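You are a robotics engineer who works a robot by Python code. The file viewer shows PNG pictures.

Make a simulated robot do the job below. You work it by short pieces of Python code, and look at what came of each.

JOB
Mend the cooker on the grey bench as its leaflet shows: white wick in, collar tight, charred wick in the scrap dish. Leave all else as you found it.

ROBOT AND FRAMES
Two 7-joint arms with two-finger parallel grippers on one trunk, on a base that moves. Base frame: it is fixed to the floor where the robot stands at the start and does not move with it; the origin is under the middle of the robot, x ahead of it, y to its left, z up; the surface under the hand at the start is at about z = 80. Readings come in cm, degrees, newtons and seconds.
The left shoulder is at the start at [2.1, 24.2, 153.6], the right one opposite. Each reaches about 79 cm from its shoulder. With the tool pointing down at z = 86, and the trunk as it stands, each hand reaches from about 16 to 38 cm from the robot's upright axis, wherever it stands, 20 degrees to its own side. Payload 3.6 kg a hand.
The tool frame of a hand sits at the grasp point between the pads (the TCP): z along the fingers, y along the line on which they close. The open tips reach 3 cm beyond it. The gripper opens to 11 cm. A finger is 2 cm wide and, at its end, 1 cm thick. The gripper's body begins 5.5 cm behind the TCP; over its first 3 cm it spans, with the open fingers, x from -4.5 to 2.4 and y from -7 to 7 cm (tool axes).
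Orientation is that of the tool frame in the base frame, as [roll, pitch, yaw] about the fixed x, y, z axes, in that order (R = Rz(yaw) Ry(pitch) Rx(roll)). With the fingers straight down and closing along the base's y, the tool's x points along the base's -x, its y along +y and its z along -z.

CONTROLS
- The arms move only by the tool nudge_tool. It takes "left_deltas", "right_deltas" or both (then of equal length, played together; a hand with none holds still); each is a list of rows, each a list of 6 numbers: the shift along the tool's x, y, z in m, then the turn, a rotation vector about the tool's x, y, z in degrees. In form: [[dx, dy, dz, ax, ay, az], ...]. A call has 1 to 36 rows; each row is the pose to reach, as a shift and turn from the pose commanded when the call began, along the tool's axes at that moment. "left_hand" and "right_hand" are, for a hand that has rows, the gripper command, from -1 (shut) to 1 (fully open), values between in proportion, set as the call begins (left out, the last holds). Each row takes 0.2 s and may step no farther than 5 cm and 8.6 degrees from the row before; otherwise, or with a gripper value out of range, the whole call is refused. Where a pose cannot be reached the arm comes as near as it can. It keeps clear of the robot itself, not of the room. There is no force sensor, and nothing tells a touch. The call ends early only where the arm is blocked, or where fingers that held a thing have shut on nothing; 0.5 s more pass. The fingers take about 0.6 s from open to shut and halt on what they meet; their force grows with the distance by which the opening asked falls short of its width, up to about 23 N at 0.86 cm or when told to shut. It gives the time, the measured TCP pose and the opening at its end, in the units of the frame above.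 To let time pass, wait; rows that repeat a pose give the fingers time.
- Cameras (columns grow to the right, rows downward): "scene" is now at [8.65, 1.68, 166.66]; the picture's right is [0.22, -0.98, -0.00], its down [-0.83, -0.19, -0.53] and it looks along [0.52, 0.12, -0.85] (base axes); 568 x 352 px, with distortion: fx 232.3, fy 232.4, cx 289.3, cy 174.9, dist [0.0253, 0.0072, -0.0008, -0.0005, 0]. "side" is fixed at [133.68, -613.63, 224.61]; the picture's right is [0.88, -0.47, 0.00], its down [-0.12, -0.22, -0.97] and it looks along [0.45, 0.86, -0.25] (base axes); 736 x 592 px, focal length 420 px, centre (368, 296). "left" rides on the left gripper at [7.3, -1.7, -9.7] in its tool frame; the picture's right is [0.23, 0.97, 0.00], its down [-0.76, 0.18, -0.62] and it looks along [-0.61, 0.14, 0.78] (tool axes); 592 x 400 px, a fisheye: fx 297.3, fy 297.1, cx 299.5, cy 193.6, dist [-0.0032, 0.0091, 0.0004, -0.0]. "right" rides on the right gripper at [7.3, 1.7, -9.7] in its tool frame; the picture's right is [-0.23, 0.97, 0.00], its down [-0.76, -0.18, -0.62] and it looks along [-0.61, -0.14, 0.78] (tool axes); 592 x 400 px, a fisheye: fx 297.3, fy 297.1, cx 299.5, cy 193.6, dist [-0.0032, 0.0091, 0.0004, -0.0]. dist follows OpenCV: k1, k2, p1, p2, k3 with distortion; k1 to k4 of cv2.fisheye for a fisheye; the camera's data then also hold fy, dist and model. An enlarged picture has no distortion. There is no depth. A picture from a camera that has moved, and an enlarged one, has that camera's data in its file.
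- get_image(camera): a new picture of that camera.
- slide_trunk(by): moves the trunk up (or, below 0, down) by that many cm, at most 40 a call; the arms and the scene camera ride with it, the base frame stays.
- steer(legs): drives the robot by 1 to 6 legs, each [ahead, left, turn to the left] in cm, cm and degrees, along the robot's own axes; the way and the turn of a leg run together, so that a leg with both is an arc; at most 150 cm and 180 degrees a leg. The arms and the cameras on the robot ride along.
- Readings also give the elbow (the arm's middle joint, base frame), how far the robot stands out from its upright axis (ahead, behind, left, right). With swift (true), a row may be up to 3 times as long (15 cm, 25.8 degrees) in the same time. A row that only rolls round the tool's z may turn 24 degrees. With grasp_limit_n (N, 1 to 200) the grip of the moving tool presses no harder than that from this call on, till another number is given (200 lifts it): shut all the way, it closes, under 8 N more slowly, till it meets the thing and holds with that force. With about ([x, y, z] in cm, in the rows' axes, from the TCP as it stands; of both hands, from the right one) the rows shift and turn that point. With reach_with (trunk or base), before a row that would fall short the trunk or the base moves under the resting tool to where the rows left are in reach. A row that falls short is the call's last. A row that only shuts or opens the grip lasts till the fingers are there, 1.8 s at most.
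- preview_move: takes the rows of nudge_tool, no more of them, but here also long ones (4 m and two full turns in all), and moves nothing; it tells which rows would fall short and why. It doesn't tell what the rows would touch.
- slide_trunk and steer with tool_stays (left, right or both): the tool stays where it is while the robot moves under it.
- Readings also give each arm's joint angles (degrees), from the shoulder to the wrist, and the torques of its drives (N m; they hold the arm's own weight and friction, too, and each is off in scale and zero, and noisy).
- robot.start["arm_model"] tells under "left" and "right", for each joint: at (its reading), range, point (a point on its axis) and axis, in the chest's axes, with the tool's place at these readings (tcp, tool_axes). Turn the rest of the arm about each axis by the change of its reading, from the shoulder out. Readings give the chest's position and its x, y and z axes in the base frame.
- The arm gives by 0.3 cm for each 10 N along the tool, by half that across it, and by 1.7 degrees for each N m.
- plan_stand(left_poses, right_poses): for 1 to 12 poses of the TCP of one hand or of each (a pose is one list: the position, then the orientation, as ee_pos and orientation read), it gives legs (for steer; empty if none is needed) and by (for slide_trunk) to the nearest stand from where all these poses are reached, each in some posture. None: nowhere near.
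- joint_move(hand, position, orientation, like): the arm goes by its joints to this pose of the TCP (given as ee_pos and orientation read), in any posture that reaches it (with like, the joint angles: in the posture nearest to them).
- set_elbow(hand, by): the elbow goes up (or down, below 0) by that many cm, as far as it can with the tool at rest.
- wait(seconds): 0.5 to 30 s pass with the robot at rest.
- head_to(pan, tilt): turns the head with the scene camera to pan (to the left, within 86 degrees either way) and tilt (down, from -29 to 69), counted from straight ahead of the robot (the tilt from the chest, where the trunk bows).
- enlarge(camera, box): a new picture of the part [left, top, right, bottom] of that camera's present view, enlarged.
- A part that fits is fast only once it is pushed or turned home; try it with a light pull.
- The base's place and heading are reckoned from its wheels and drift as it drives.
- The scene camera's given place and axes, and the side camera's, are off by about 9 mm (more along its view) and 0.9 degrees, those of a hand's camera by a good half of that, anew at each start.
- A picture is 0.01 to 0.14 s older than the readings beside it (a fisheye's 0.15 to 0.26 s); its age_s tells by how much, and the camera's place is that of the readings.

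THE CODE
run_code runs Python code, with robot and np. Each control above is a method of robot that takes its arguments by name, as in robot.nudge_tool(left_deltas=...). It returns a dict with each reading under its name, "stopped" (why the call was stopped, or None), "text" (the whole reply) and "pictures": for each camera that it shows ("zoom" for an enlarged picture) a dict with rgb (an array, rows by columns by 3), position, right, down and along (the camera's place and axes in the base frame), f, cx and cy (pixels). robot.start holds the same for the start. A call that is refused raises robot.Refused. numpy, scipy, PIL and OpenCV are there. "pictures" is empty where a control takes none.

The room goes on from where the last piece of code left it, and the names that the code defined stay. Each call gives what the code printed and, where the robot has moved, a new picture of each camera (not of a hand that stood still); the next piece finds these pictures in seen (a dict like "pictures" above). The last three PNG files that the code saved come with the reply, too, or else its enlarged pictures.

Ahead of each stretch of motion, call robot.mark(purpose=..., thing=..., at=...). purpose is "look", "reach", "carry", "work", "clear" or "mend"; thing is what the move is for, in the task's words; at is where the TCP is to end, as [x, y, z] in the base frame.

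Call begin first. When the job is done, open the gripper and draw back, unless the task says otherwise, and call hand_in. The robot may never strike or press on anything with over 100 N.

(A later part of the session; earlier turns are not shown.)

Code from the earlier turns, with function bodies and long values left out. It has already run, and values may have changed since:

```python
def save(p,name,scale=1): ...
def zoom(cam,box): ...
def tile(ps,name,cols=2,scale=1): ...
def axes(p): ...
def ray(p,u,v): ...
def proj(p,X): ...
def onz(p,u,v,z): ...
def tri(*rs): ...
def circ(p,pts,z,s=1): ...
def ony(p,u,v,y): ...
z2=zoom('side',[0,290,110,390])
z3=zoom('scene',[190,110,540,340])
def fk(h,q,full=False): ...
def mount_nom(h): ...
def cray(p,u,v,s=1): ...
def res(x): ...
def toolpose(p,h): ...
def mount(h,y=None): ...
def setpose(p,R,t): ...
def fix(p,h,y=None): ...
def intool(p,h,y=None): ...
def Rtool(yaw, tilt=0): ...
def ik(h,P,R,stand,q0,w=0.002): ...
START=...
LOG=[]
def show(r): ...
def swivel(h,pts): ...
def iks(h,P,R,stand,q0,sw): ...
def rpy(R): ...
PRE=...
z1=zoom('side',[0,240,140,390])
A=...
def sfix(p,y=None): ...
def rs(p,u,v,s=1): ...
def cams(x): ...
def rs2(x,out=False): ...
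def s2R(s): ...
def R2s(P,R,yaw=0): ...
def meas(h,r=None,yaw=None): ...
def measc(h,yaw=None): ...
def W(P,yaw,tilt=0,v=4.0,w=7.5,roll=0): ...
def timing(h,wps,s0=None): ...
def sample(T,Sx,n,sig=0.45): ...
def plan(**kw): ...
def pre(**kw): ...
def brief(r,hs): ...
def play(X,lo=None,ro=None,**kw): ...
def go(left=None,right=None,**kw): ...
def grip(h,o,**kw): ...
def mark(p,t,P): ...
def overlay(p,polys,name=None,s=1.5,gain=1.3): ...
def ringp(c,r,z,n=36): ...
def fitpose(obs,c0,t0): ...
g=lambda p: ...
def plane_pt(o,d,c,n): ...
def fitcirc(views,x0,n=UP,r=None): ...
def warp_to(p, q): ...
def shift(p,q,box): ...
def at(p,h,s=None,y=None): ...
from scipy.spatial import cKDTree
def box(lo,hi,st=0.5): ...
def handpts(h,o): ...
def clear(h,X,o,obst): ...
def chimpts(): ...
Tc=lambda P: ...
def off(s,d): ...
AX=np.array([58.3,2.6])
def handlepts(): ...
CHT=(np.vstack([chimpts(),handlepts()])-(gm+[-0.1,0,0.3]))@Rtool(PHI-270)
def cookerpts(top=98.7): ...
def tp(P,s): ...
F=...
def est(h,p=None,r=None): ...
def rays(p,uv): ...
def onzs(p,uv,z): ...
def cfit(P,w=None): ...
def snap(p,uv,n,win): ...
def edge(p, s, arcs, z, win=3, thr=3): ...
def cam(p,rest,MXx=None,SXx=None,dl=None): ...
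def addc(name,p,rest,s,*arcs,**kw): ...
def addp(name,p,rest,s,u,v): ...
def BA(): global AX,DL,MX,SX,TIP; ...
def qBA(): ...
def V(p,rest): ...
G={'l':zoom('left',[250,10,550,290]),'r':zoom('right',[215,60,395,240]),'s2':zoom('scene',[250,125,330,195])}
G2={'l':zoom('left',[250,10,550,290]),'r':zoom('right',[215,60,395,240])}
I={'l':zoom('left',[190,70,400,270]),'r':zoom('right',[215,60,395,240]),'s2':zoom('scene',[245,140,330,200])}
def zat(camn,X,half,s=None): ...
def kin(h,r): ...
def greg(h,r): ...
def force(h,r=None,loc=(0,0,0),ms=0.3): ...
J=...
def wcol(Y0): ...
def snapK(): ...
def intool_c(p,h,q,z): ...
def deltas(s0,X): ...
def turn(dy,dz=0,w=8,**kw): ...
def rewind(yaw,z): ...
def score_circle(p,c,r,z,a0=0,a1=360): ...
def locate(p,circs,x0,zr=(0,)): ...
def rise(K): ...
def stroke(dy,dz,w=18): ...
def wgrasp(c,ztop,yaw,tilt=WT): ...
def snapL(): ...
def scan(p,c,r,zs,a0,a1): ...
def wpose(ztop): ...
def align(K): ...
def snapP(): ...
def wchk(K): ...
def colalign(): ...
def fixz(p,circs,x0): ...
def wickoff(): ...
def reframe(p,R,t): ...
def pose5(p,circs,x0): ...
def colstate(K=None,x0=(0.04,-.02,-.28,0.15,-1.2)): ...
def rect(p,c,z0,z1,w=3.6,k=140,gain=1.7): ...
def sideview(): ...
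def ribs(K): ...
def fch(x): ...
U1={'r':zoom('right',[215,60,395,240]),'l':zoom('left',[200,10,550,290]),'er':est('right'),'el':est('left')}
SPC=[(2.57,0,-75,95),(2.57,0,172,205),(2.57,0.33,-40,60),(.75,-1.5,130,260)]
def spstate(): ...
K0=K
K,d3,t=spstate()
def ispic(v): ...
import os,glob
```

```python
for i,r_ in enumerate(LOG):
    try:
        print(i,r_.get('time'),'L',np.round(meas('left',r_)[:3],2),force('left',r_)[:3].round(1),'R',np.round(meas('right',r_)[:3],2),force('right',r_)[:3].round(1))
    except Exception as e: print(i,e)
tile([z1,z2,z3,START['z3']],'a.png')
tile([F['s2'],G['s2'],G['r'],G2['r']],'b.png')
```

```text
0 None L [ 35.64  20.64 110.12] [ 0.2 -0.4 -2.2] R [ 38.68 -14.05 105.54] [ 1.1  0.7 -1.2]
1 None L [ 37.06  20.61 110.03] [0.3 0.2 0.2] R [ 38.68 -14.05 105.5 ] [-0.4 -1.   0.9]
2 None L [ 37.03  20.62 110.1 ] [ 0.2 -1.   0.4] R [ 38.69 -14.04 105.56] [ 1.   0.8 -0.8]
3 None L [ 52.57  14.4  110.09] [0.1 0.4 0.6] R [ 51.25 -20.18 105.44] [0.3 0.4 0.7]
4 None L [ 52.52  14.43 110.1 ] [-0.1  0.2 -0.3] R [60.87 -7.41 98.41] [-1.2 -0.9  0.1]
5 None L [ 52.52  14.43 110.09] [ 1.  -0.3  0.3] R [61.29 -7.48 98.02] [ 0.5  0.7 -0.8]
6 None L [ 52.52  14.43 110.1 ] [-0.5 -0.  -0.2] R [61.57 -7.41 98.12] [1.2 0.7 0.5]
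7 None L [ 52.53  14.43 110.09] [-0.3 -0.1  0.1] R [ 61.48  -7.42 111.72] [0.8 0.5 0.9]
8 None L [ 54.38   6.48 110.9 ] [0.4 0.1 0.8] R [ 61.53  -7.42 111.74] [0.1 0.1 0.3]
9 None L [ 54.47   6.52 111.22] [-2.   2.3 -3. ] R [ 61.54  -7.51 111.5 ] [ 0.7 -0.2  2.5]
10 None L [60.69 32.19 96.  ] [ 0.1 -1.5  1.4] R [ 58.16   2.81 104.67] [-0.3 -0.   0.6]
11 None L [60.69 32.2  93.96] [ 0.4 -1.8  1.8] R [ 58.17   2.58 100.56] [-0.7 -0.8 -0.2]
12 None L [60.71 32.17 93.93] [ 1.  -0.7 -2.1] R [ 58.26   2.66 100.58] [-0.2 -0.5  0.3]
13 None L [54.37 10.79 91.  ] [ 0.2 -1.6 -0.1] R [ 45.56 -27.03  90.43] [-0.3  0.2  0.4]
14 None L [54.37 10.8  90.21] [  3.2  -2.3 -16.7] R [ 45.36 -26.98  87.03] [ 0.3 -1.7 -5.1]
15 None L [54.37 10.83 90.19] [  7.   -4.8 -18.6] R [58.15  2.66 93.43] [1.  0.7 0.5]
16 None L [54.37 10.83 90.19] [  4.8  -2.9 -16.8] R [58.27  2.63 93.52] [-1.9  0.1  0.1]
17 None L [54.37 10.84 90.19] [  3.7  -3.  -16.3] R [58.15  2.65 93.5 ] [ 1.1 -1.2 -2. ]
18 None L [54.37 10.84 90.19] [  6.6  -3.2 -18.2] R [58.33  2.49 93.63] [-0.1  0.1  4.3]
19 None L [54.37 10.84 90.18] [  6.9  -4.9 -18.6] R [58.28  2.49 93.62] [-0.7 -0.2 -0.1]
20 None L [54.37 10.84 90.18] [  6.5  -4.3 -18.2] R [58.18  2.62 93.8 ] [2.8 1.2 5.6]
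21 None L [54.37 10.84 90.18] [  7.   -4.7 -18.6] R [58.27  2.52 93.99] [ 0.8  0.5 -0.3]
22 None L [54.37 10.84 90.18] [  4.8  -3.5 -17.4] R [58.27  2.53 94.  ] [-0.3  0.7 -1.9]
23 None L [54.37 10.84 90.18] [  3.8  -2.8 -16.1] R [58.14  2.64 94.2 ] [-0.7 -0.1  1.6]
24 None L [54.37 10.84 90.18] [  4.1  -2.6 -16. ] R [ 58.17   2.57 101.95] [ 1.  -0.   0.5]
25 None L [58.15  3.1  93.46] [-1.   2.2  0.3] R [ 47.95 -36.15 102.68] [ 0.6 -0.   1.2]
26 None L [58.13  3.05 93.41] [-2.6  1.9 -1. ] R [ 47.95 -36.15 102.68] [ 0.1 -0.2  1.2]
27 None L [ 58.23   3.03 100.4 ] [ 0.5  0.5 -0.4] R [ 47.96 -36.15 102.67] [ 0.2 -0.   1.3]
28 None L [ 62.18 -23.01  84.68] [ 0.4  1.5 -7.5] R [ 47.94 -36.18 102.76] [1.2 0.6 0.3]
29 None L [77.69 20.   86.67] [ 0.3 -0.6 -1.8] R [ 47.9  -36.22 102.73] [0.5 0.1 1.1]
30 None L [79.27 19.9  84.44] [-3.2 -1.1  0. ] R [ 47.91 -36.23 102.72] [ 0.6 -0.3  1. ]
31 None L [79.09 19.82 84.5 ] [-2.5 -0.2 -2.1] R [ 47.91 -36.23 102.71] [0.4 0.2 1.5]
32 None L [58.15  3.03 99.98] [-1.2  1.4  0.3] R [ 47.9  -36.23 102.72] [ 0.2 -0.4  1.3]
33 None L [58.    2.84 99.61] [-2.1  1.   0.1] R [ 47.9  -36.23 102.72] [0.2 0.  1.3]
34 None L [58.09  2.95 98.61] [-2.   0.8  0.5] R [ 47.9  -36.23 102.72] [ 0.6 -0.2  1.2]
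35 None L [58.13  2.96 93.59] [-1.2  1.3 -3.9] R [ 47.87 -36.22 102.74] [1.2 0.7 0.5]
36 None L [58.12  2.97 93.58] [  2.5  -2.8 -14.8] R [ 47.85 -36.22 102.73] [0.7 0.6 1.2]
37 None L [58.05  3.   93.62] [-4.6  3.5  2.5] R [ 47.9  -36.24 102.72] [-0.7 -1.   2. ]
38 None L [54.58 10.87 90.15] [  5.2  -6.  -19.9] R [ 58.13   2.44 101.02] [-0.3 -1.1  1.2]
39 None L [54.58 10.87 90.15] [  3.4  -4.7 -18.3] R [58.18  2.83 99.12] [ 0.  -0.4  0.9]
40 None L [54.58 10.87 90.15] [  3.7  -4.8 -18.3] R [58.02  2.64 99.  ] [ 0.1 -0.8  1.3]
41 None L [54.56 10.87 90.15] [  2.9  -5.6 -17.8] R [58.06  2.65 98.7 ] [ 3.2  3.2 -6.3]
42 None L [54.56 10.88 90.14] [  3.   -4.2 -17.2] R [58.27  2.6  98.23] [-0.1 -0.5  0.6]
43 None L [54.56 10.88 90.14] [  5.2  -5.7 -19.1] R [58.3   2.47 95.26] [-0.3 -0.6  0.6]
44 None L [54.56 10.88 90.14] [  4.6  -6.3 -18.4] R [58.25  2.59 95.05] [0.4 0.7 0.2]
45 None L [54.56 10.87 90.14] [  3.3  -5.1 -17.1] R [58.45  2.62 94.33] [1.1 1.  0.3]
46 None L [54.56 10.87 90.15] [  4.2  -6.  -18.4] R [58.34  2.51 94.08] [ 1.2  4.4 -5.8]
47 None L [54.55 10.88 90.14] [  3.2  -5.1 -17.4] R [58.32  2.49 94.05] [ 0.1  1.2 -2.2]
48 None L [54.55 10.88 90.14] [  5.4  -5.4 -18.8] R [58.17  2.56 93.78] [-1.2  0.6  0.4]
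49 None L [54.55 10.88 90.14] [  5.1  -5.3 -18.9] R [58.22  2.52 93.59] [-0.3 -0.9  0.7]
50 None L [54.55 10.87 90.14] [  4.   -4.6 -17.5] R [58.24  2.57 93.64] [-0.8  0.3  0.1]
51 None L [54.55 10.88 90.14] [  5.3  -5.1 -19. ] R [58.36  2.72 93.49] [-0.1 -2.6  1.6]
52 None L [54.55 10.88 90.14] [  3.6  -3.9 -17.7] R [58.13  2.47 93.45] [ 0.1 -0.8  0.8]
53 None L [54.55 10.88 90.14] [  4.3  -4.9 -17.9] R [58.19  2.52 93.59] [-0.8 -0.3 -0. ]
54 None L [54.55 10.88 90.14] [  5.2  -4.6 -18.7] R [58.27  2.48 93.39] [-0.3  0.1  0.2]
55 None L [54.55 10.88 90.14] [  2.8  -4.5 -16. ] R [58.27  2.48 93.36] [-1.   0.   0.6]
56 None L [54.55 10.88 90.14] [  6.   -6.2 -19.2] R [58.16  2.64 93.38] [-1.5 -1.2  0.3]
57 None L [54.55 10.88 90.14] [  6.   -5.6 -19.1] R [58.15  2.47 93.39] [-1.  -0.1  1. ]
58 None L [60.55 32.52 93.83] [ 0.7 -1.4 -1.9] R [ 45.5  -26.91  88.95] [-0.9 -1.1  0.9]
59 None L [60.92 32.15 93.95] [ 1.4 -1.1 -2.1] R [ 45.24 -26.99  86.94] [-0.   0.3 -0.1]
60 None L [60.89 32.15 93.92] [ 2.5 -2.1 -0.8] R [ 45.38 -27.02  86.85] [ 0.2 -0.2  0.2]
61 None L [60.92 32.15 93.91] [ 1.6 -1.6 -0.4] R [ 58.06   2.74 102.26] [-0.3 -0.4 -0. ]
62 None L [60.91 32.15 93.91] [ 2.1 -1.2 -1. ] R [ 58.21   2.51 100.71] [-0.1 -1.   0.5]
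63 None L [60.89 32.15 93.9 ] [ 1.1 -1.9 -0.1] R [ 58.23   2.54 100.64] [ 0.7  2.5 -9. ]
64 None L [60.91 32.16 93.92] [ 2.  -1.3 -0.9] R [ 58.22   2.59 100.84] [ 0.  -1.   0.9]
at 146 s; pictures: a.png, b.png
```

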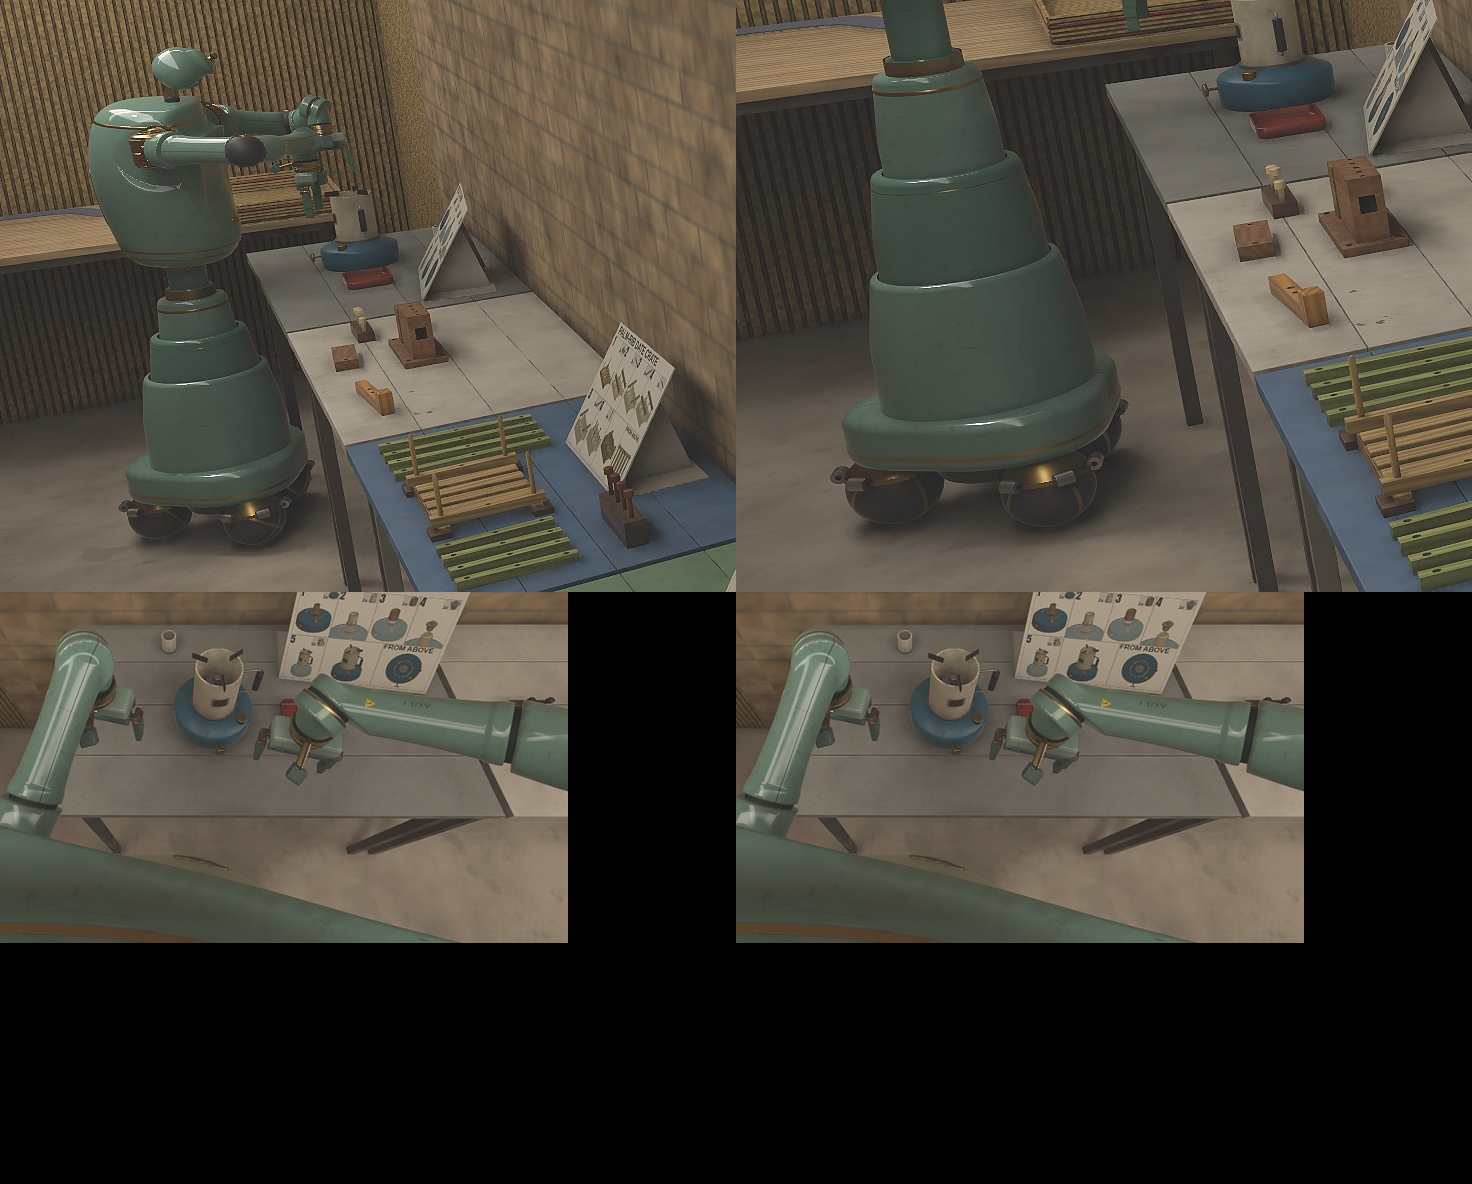

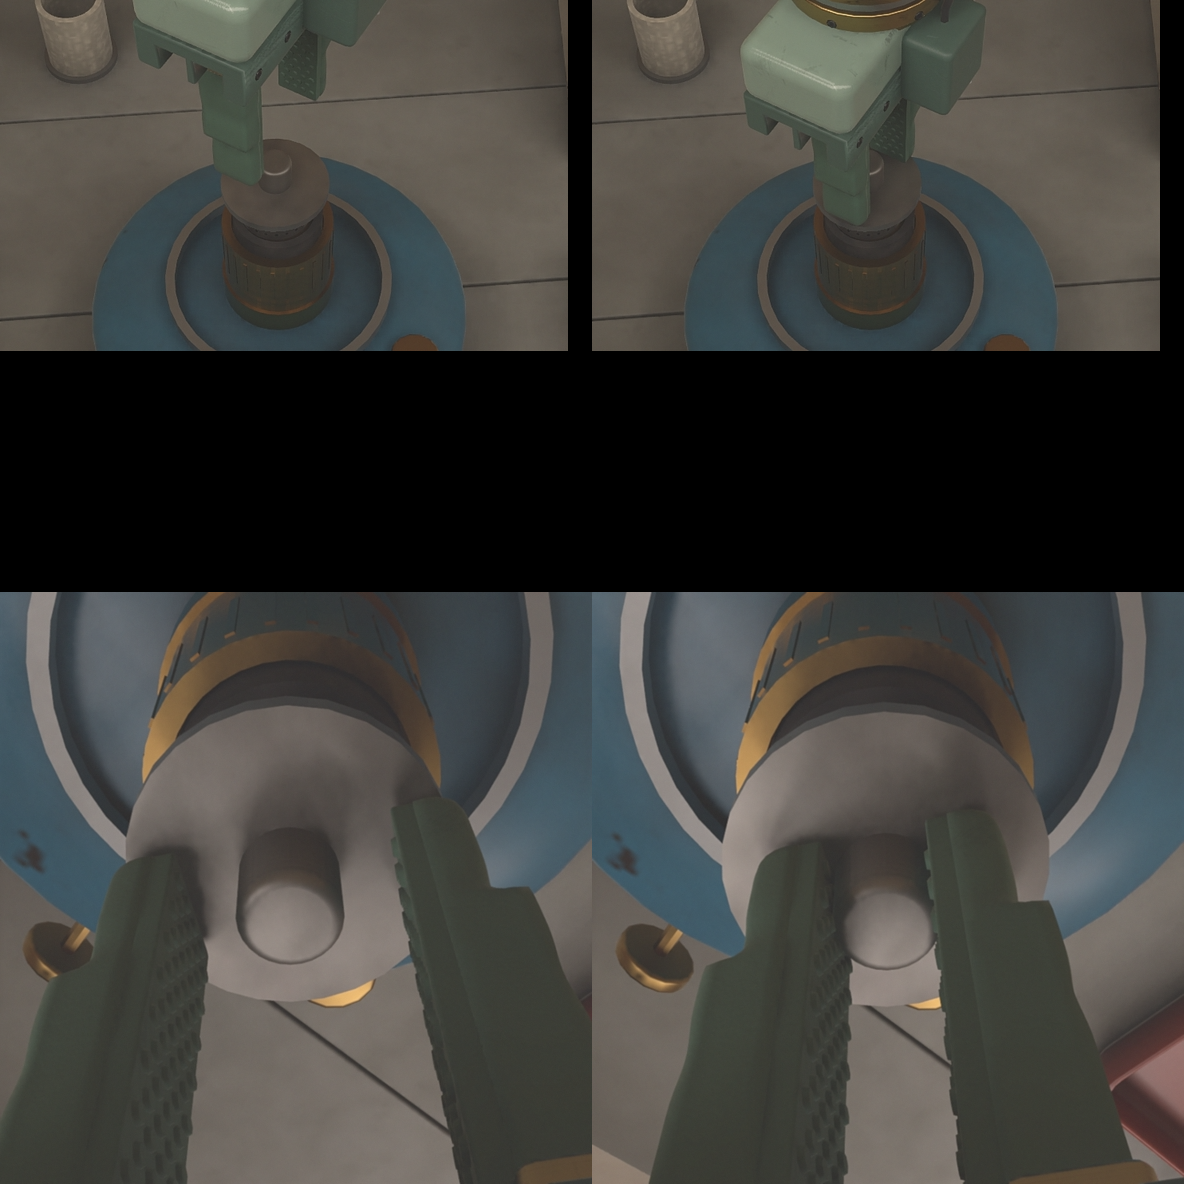

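```python
mark('work','flame spreader',[58.43,2.58,99.6])
r=go(right=[W([58.42,2.57,102.2],-165,0,v=0.6),W([58.43,2.58,100.8],-165,0,v=0.4),W([58.43,2.58,99.6],-165,0,v=0.3)])
print(force('right').round(2), est('right').round(2))
K1s,d3,t=spstate()
tile([K0['s'],K1s['s'],K0['r'],K1s['r']],'a.png')
```

```text
t 149.0 stopped None chest [16.44, -3.29, 127.39] []
  right cmd [  58.43    2.58   99.6  -165.      0.      0.  ] 
   read-cmd [-0.17 -0.15  0.79  0.1  -0.   -0.  ] cam-cmd [-0.27  0.01  0.79  0.06  0.08 -0.06] open 1.5 
   q [91.7, -6.5, -101.5, 71.8, -117.5, 93.9, 30.5] tq [7.26, 0.13, 0.38, -0.81, -0.18, -0.41, 0.04] elb [47.64, -23.63, 124.99]
[  3.02   4.25 -15.97  -0.12   0.14   0.03] [  58.26    2.53  100.39 -164.92    0.04   -0.03]
disc [-0.049, -0.024, 3.365, 0.263, -1.612] [0.006, -0.009, 3.208] tank [-0.097, -0.021, 11.837] disc z 97.21864663769054
at 149 s; pictures: scene, right, side, a.png
```

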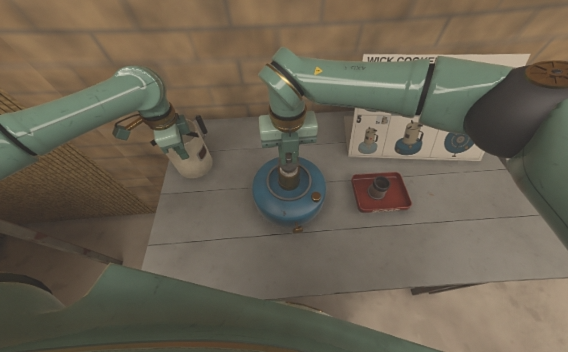

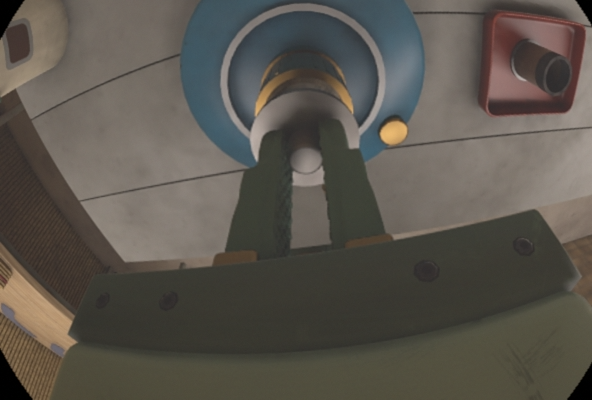

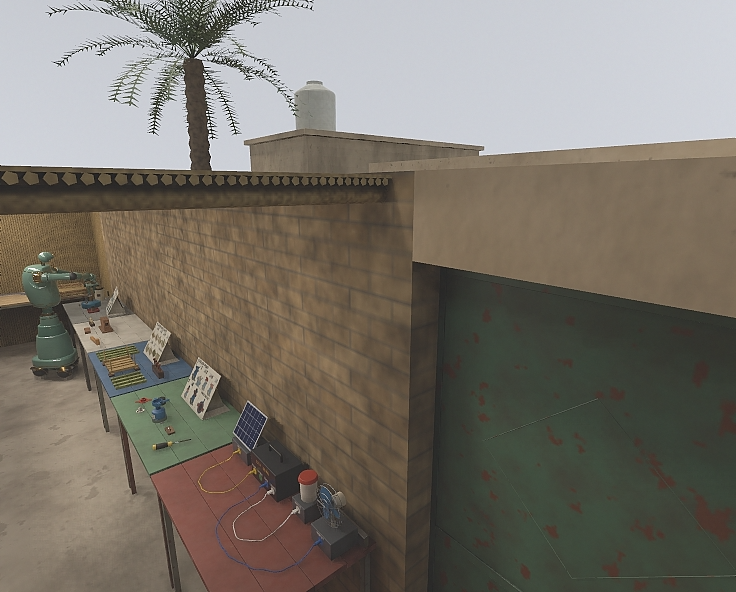

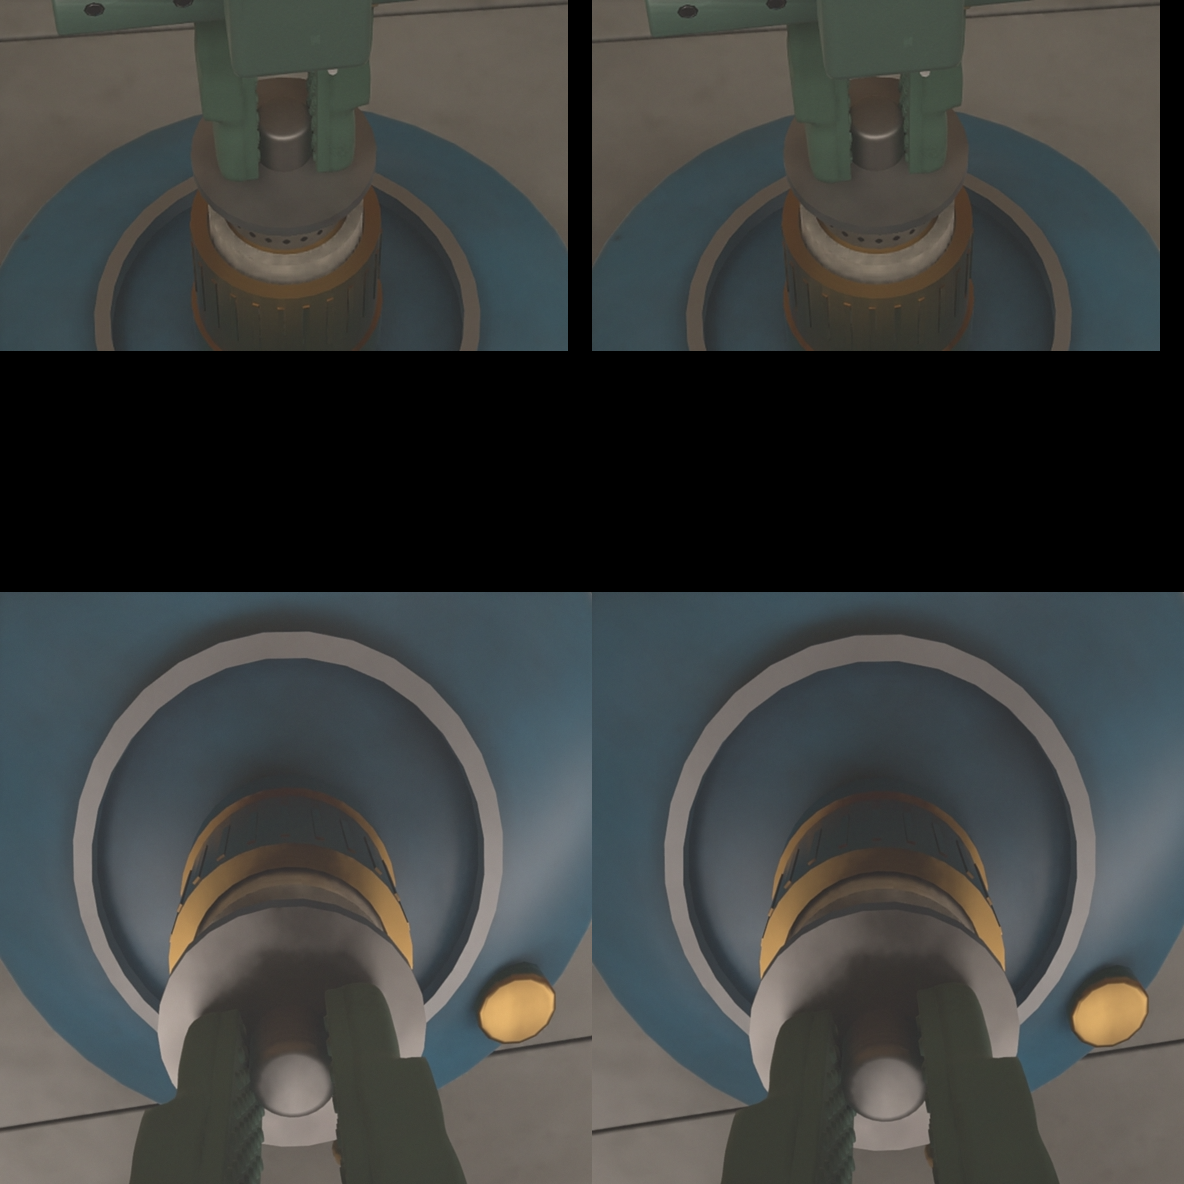

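```python
mark('work','flame spreader',[58.43,2.58,100.65])
r=go(right=[W([58.43,2.58,100.65],-165,0,v=0.25)])
print(force('right').round(2), est('right').round(2))
K2s,d3,t=spstate()
tile([K1s['s'],K2s['s'],K1s['r'],K2s['r']],'a.png')
```

```text
t 150.7 stopped None chest [16.66, -3.3, 127.32] []
  right cmd [  58.43    2.58  100.65 -165.      0.      0.  ] 
   read-cmd [ 0.04 -0.04 -0.01  0.2   0.1   0.1 ] cam-cmd [-0.09  0.02 -0.15  0.18  0.19  0.06] open 1.5 
   q [92.1, -6.3, -101.4, 72.3, -117.3, 94.2, 30.5] tq [13.42, 1.6, 4.19, -0.96, -0.11, 0.3, 0.05] elb [47.74, -23.89, 125.39]
[ 1.19 -0.69  0.97 -0.01  0.11  0.02] [  58.46    2.59  100.57 -164.81    0.14    0.08]
disc [-0.047, -0.027, 3.362, 0.433, -1.595] [0.007, -0.011, 3.207] tank [-0.075, 0.005, 11.985] disc z 97.367951665156
at 151 s; pictures: scene, side, a.png
```

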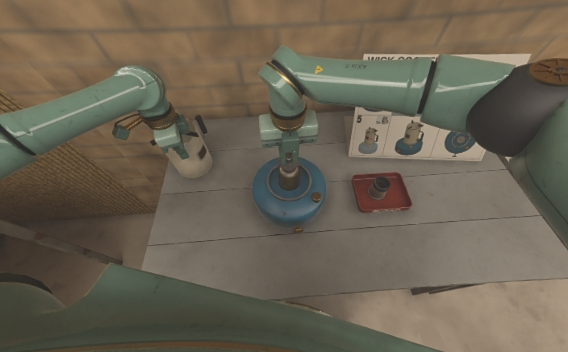

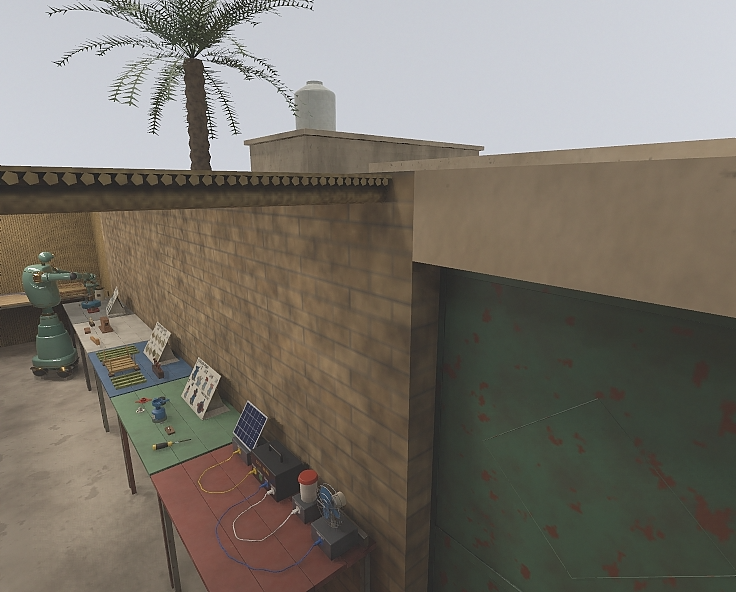

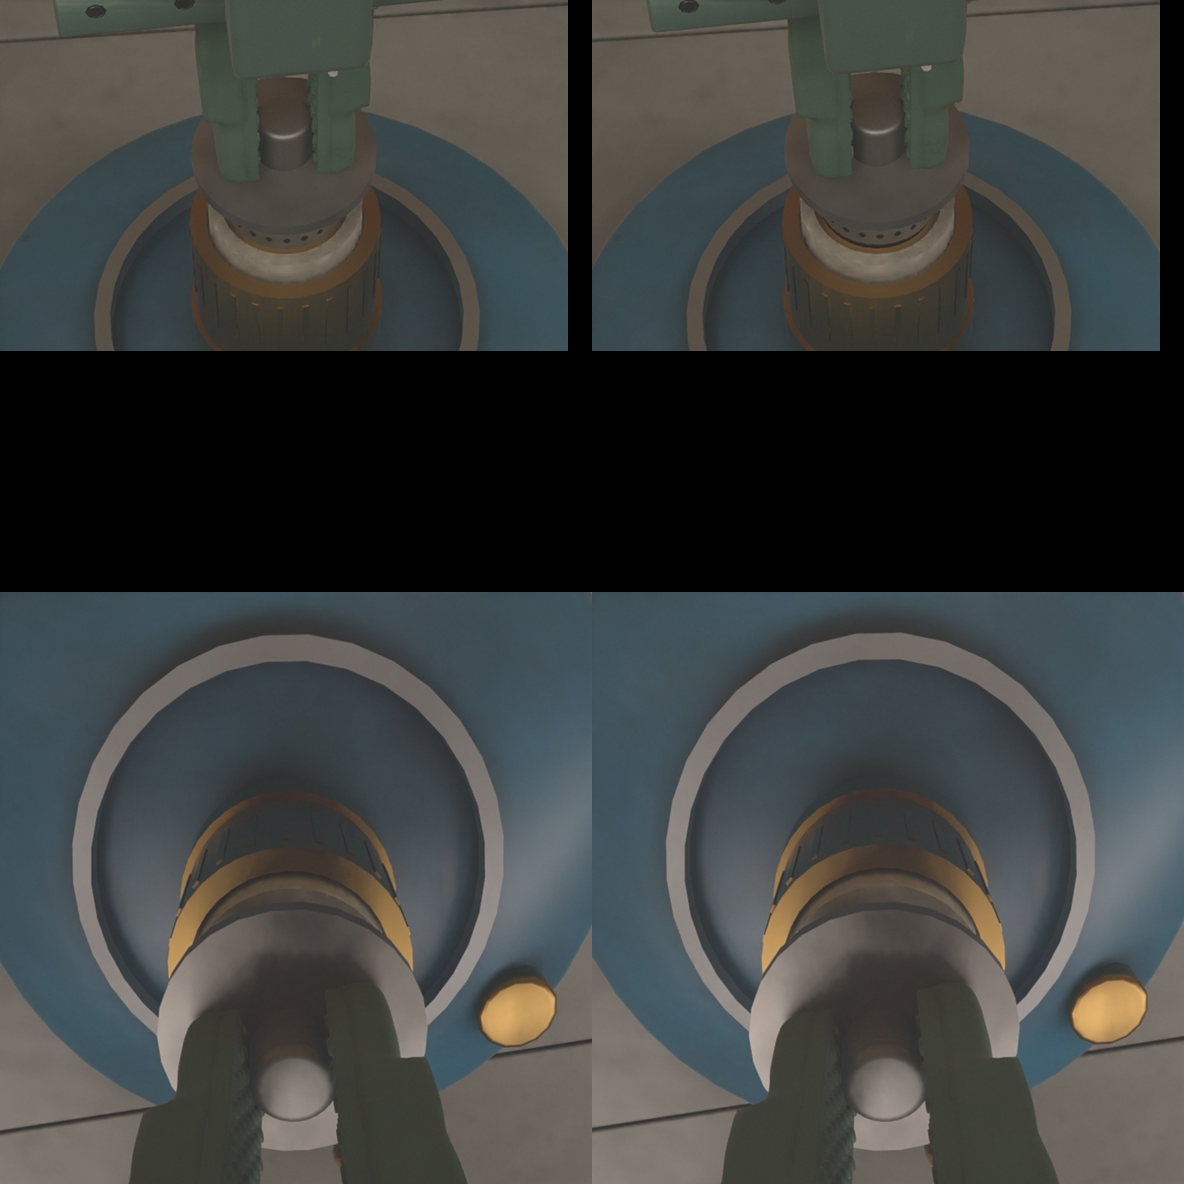

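```python
pl=robot.get_image(camera='left')['pictures']['left']
zz=zoom('scene',[340,45,540,169])
zsd=zoom('side',[95,278,135,322])
tile([pl,zz,zsd,U1['l']],'a.png')
print(CHT.min(0),CHT.max(0),len(CHT))
```

```text
[-6.59  0.   -2.85] [ 6.17 14.73 14.  ] 3518
at 151 s; pictures: a.png
```

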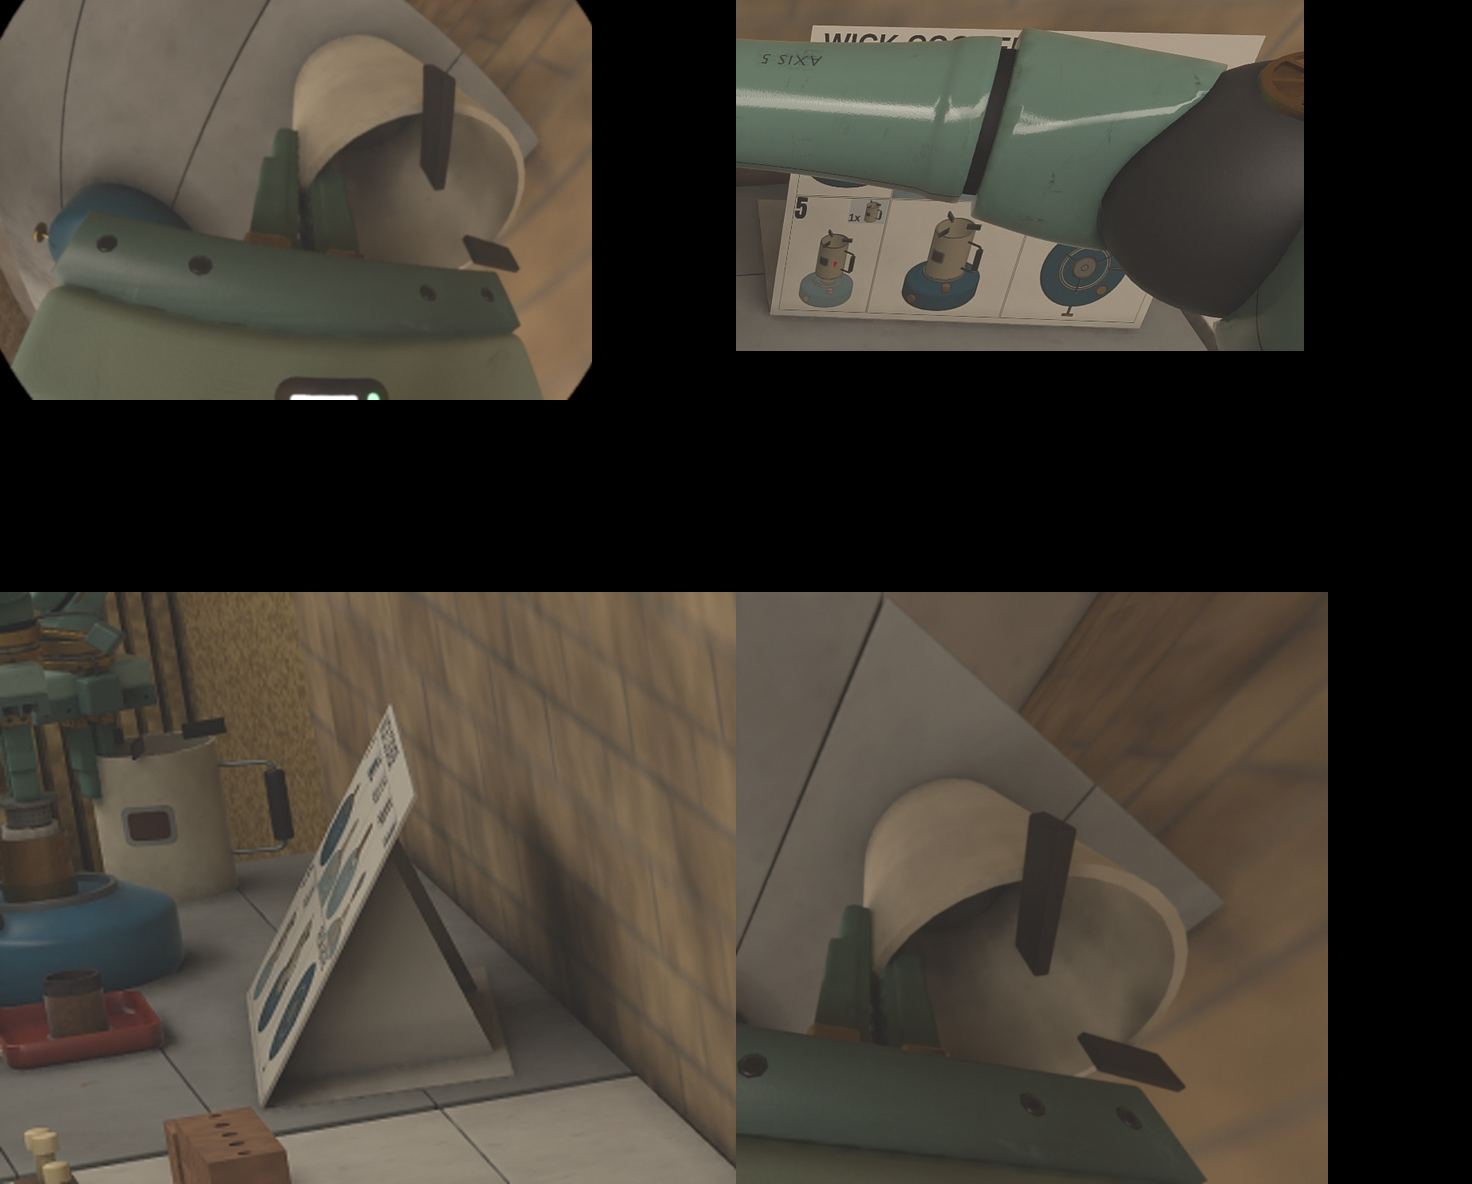

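```python
zs_=sfix(zat('scene',np.r_[65.4,34.9,90],14))
o1=overlay(zs_,[tp(CHT[::5],est('left'))],s=1.5)
pl_=intool(zoom('left',[200,10,550,290]),'left')
o2=overlay(pl_,[CHT[::5]],s=1.3)
yawT=-127.
def seatTCP(y): return np.r_[AX+5.3*np.array([np.cos(np.radians(y+270)),np.sin(np.radians(y+270))])]
sT=np.r_[seatTCP(yawT),102.0,yawT,0,0]
o3=overlay(sfix(PRE['sc']),[tp(CHT[::5],sT)],s=1.5)
o4=overlay(sfix(A['s']),[tp(CHT[::5],sT)],s=1.5)
tile([o1,o2,o3,o4],'a.png')
print(sT)
```

```text
[  54.06    5.8   102.   -127.      0.      0.  ]
at 151 s; pictures: a.png
```

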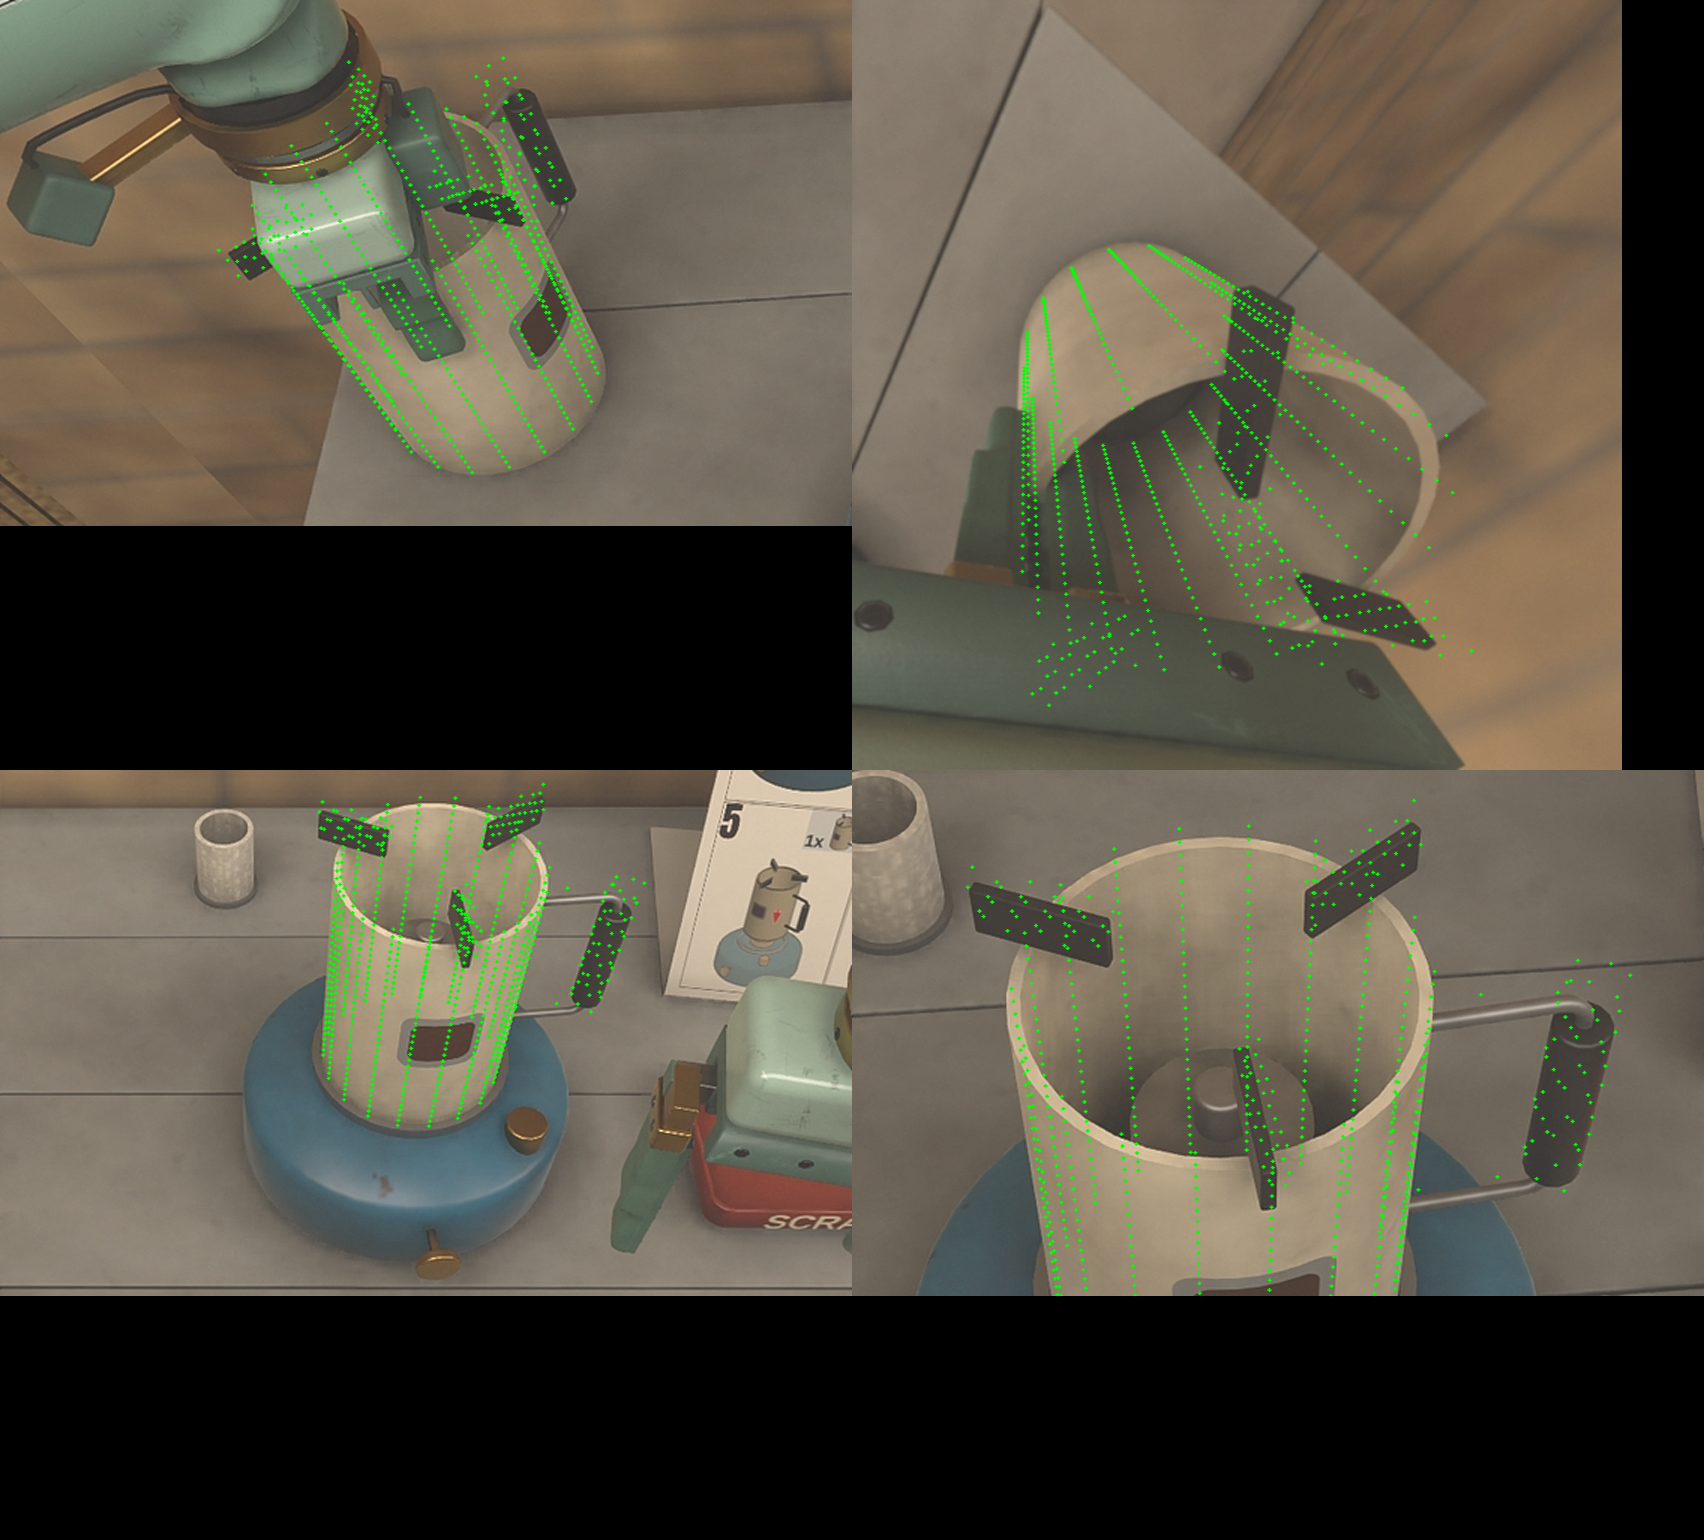

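```python
mark('carry','flame spreader',[58.40,2.58,100.35])
r=go(right=[W([58.40,2.58,100.35],-165,0,v=0.3)])
print(force('right').round(2))
wr=[1.5,W([58.40,2.58,105.0],-165,0,v=2.5),W([46,-28,107],-198,0,v=4.2)]
pre(right=wr)
X=plan(right=wr)['right'];print(clear('right',X,4.5,cookerpts()).round(1))
mark('clear','flame spreader',[46,-28,107])
r=go(right=wr,ro=5.0)
SP={'s':zat('scene',np.r_[AX,96],5),'leaf':zoom('scene',[340,45,540,169]),'r':zat('right',np.r_[AX,91],11)}
tile([SP['s'],K1s['s'],SP['leaf'],SP['r']],'a.png')
```

```text
t 151.5 stopped None chest [16.62, -3.32, 127.33] []
  right cmd [  58.4     2.58  100.35 -165.      0.      0.  ] 
   read-cmd [-0.13 -0.02 -0.1   0.1   0.1   0.  ] cam-cmd [-0.02 -0.11  0.1   0.21  0.14  0.1 ] open 1.5 
   q [91.9, -6.3, -101.5, 72.2, -117.3, 94.0, 30.6] tq [12.13, 0.58, 3.39, -0.81, -0.07, 0.03, 0.03] elb [47.84, -24.12, 124.97]
[ 1.67  1.73 -3.12 -0.12  0.14  0.04]
{'right': 13} every row is in reach
[ 0.1  0.2  1.5  2.7  3.4  5.   7.7 11.1 15.  18.7 21.7 24.5 25.4]
t 154.8 stopped None chest [16.64, -3.34, 127.33] []
  right cmd [  46.  -28.  107. -198.    0.    0.] 
   read-cmd [-0.27 -0.05  0.13  0.1  -0.1  -0.1 ] cam-cmd [-0.11  0.09  0.25  0.05 -0.08 -0.14] open 4.96 
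   q [102.2, 58.4, -100.7, 133.6, -121.6, 101.3, 56.6] tq [9.64, 0.3, 3.51, -0.74, 0.1, 0.38, 0.04] elb [32.86, -54.16, 129.11]
at 155 s; pictures: scene, right, side, a.png
```

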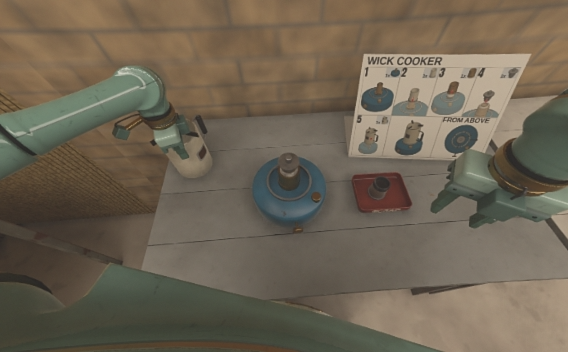

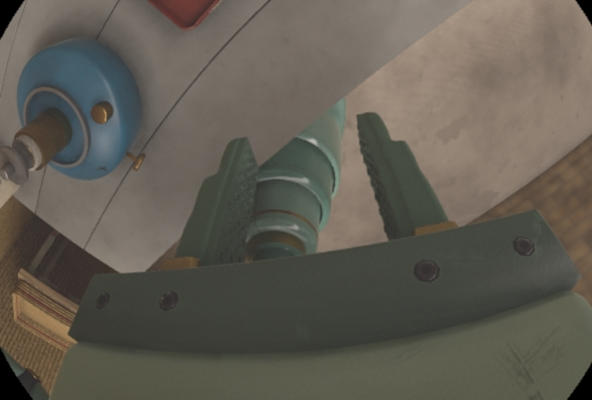

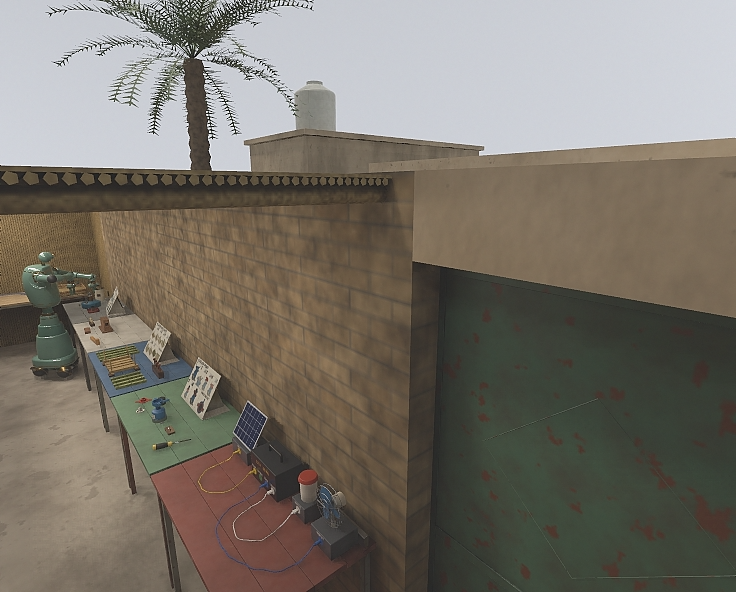

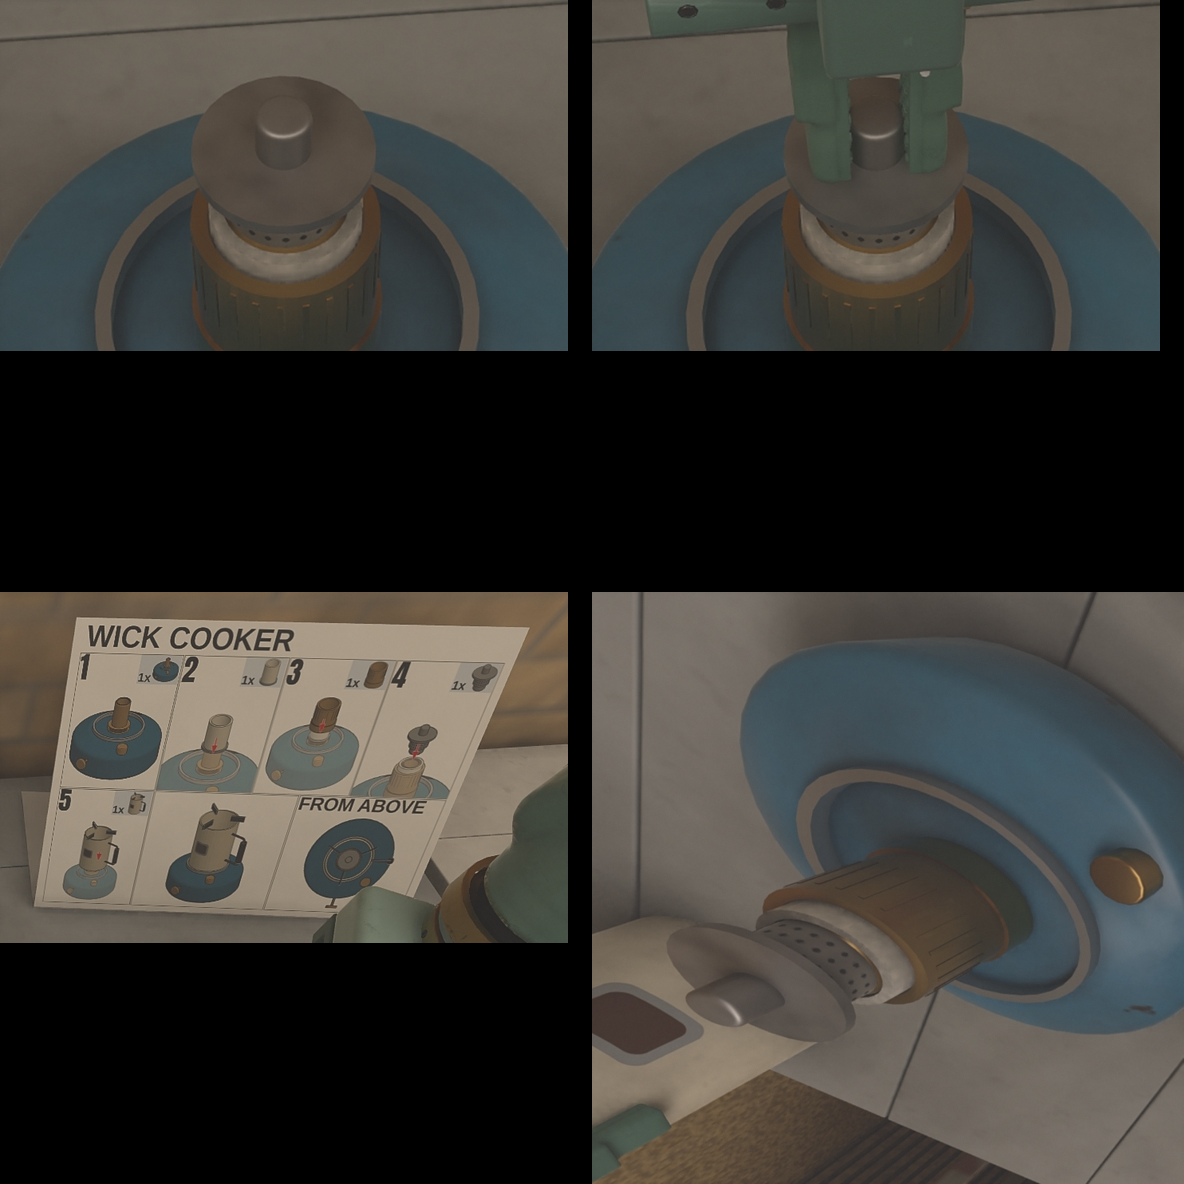

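```python
L1=zoom('scene',[432,62,528,121]);L2_=zoom('scene',[348,105,444,164]);L3_=zoom('scene',[410,105,506,164]);L0=zoom('scene',[355,62,451,121])
tile([L0,L1,L2_,L3_],'a.png',scale=1.3)
pn=sfix(SP['s']);po=sfix(F['s2'])
for nm,p in (('now',pn),('orig',po)):
    ring=fixz(p,[(6.06,0,60,300),(5.55,0,60,300)] if nm=='orig' else [(6.06,0,35,105),(5.55,0,35,105),(6.06,0,-105,-45),(5.55,0,-105,-45)],np.r_[AX,88.59])
    disc=fixz(p,[(SPC[0][0],0,-100,100)],np.r_[AX,97.2])
    print(nm,ring.round(3),disc.round(3),(disc-ring).round(3))
yawT=-126.
PT=seatTCP(yawT);print(PT)
wl=[W([60.86,32.04,96.5],-60,0,v=1.2),W([60,29,108],-68,0,v=3.0),W([58,22,114.5],-85,0,v=3.0,w=6),W(np.r_[PT,115],yawT,0,v=3.0,w=5.5)]
pre(left=wl+[W(np.r_[PT,102],yawT,0,v=2)])
X=plan(left=wl)['left'];T_=cKDTree(cookerpts())
print(np.array([T_.query(tp(CHT+[0,0,.25],s))[0].min() for s in X]).round(1))
```

```text
now [58.31  2.56] [58.35  2.62] [0.04 0.07]
orig [58.28  2.6 ] [58.24  2.71] [-0.04  0.1 ]
[54.    5.73]
{'left': 25} every row is in reach
[17.  17.  16.9 16.2 15.3 15.  15.1 14.5 14.2 13.7 11.3  8.7  6.3  4.3  2.8  1.9  2.6  4.1  4.3]
at 155 s; pictures: scene, side, a.png
```

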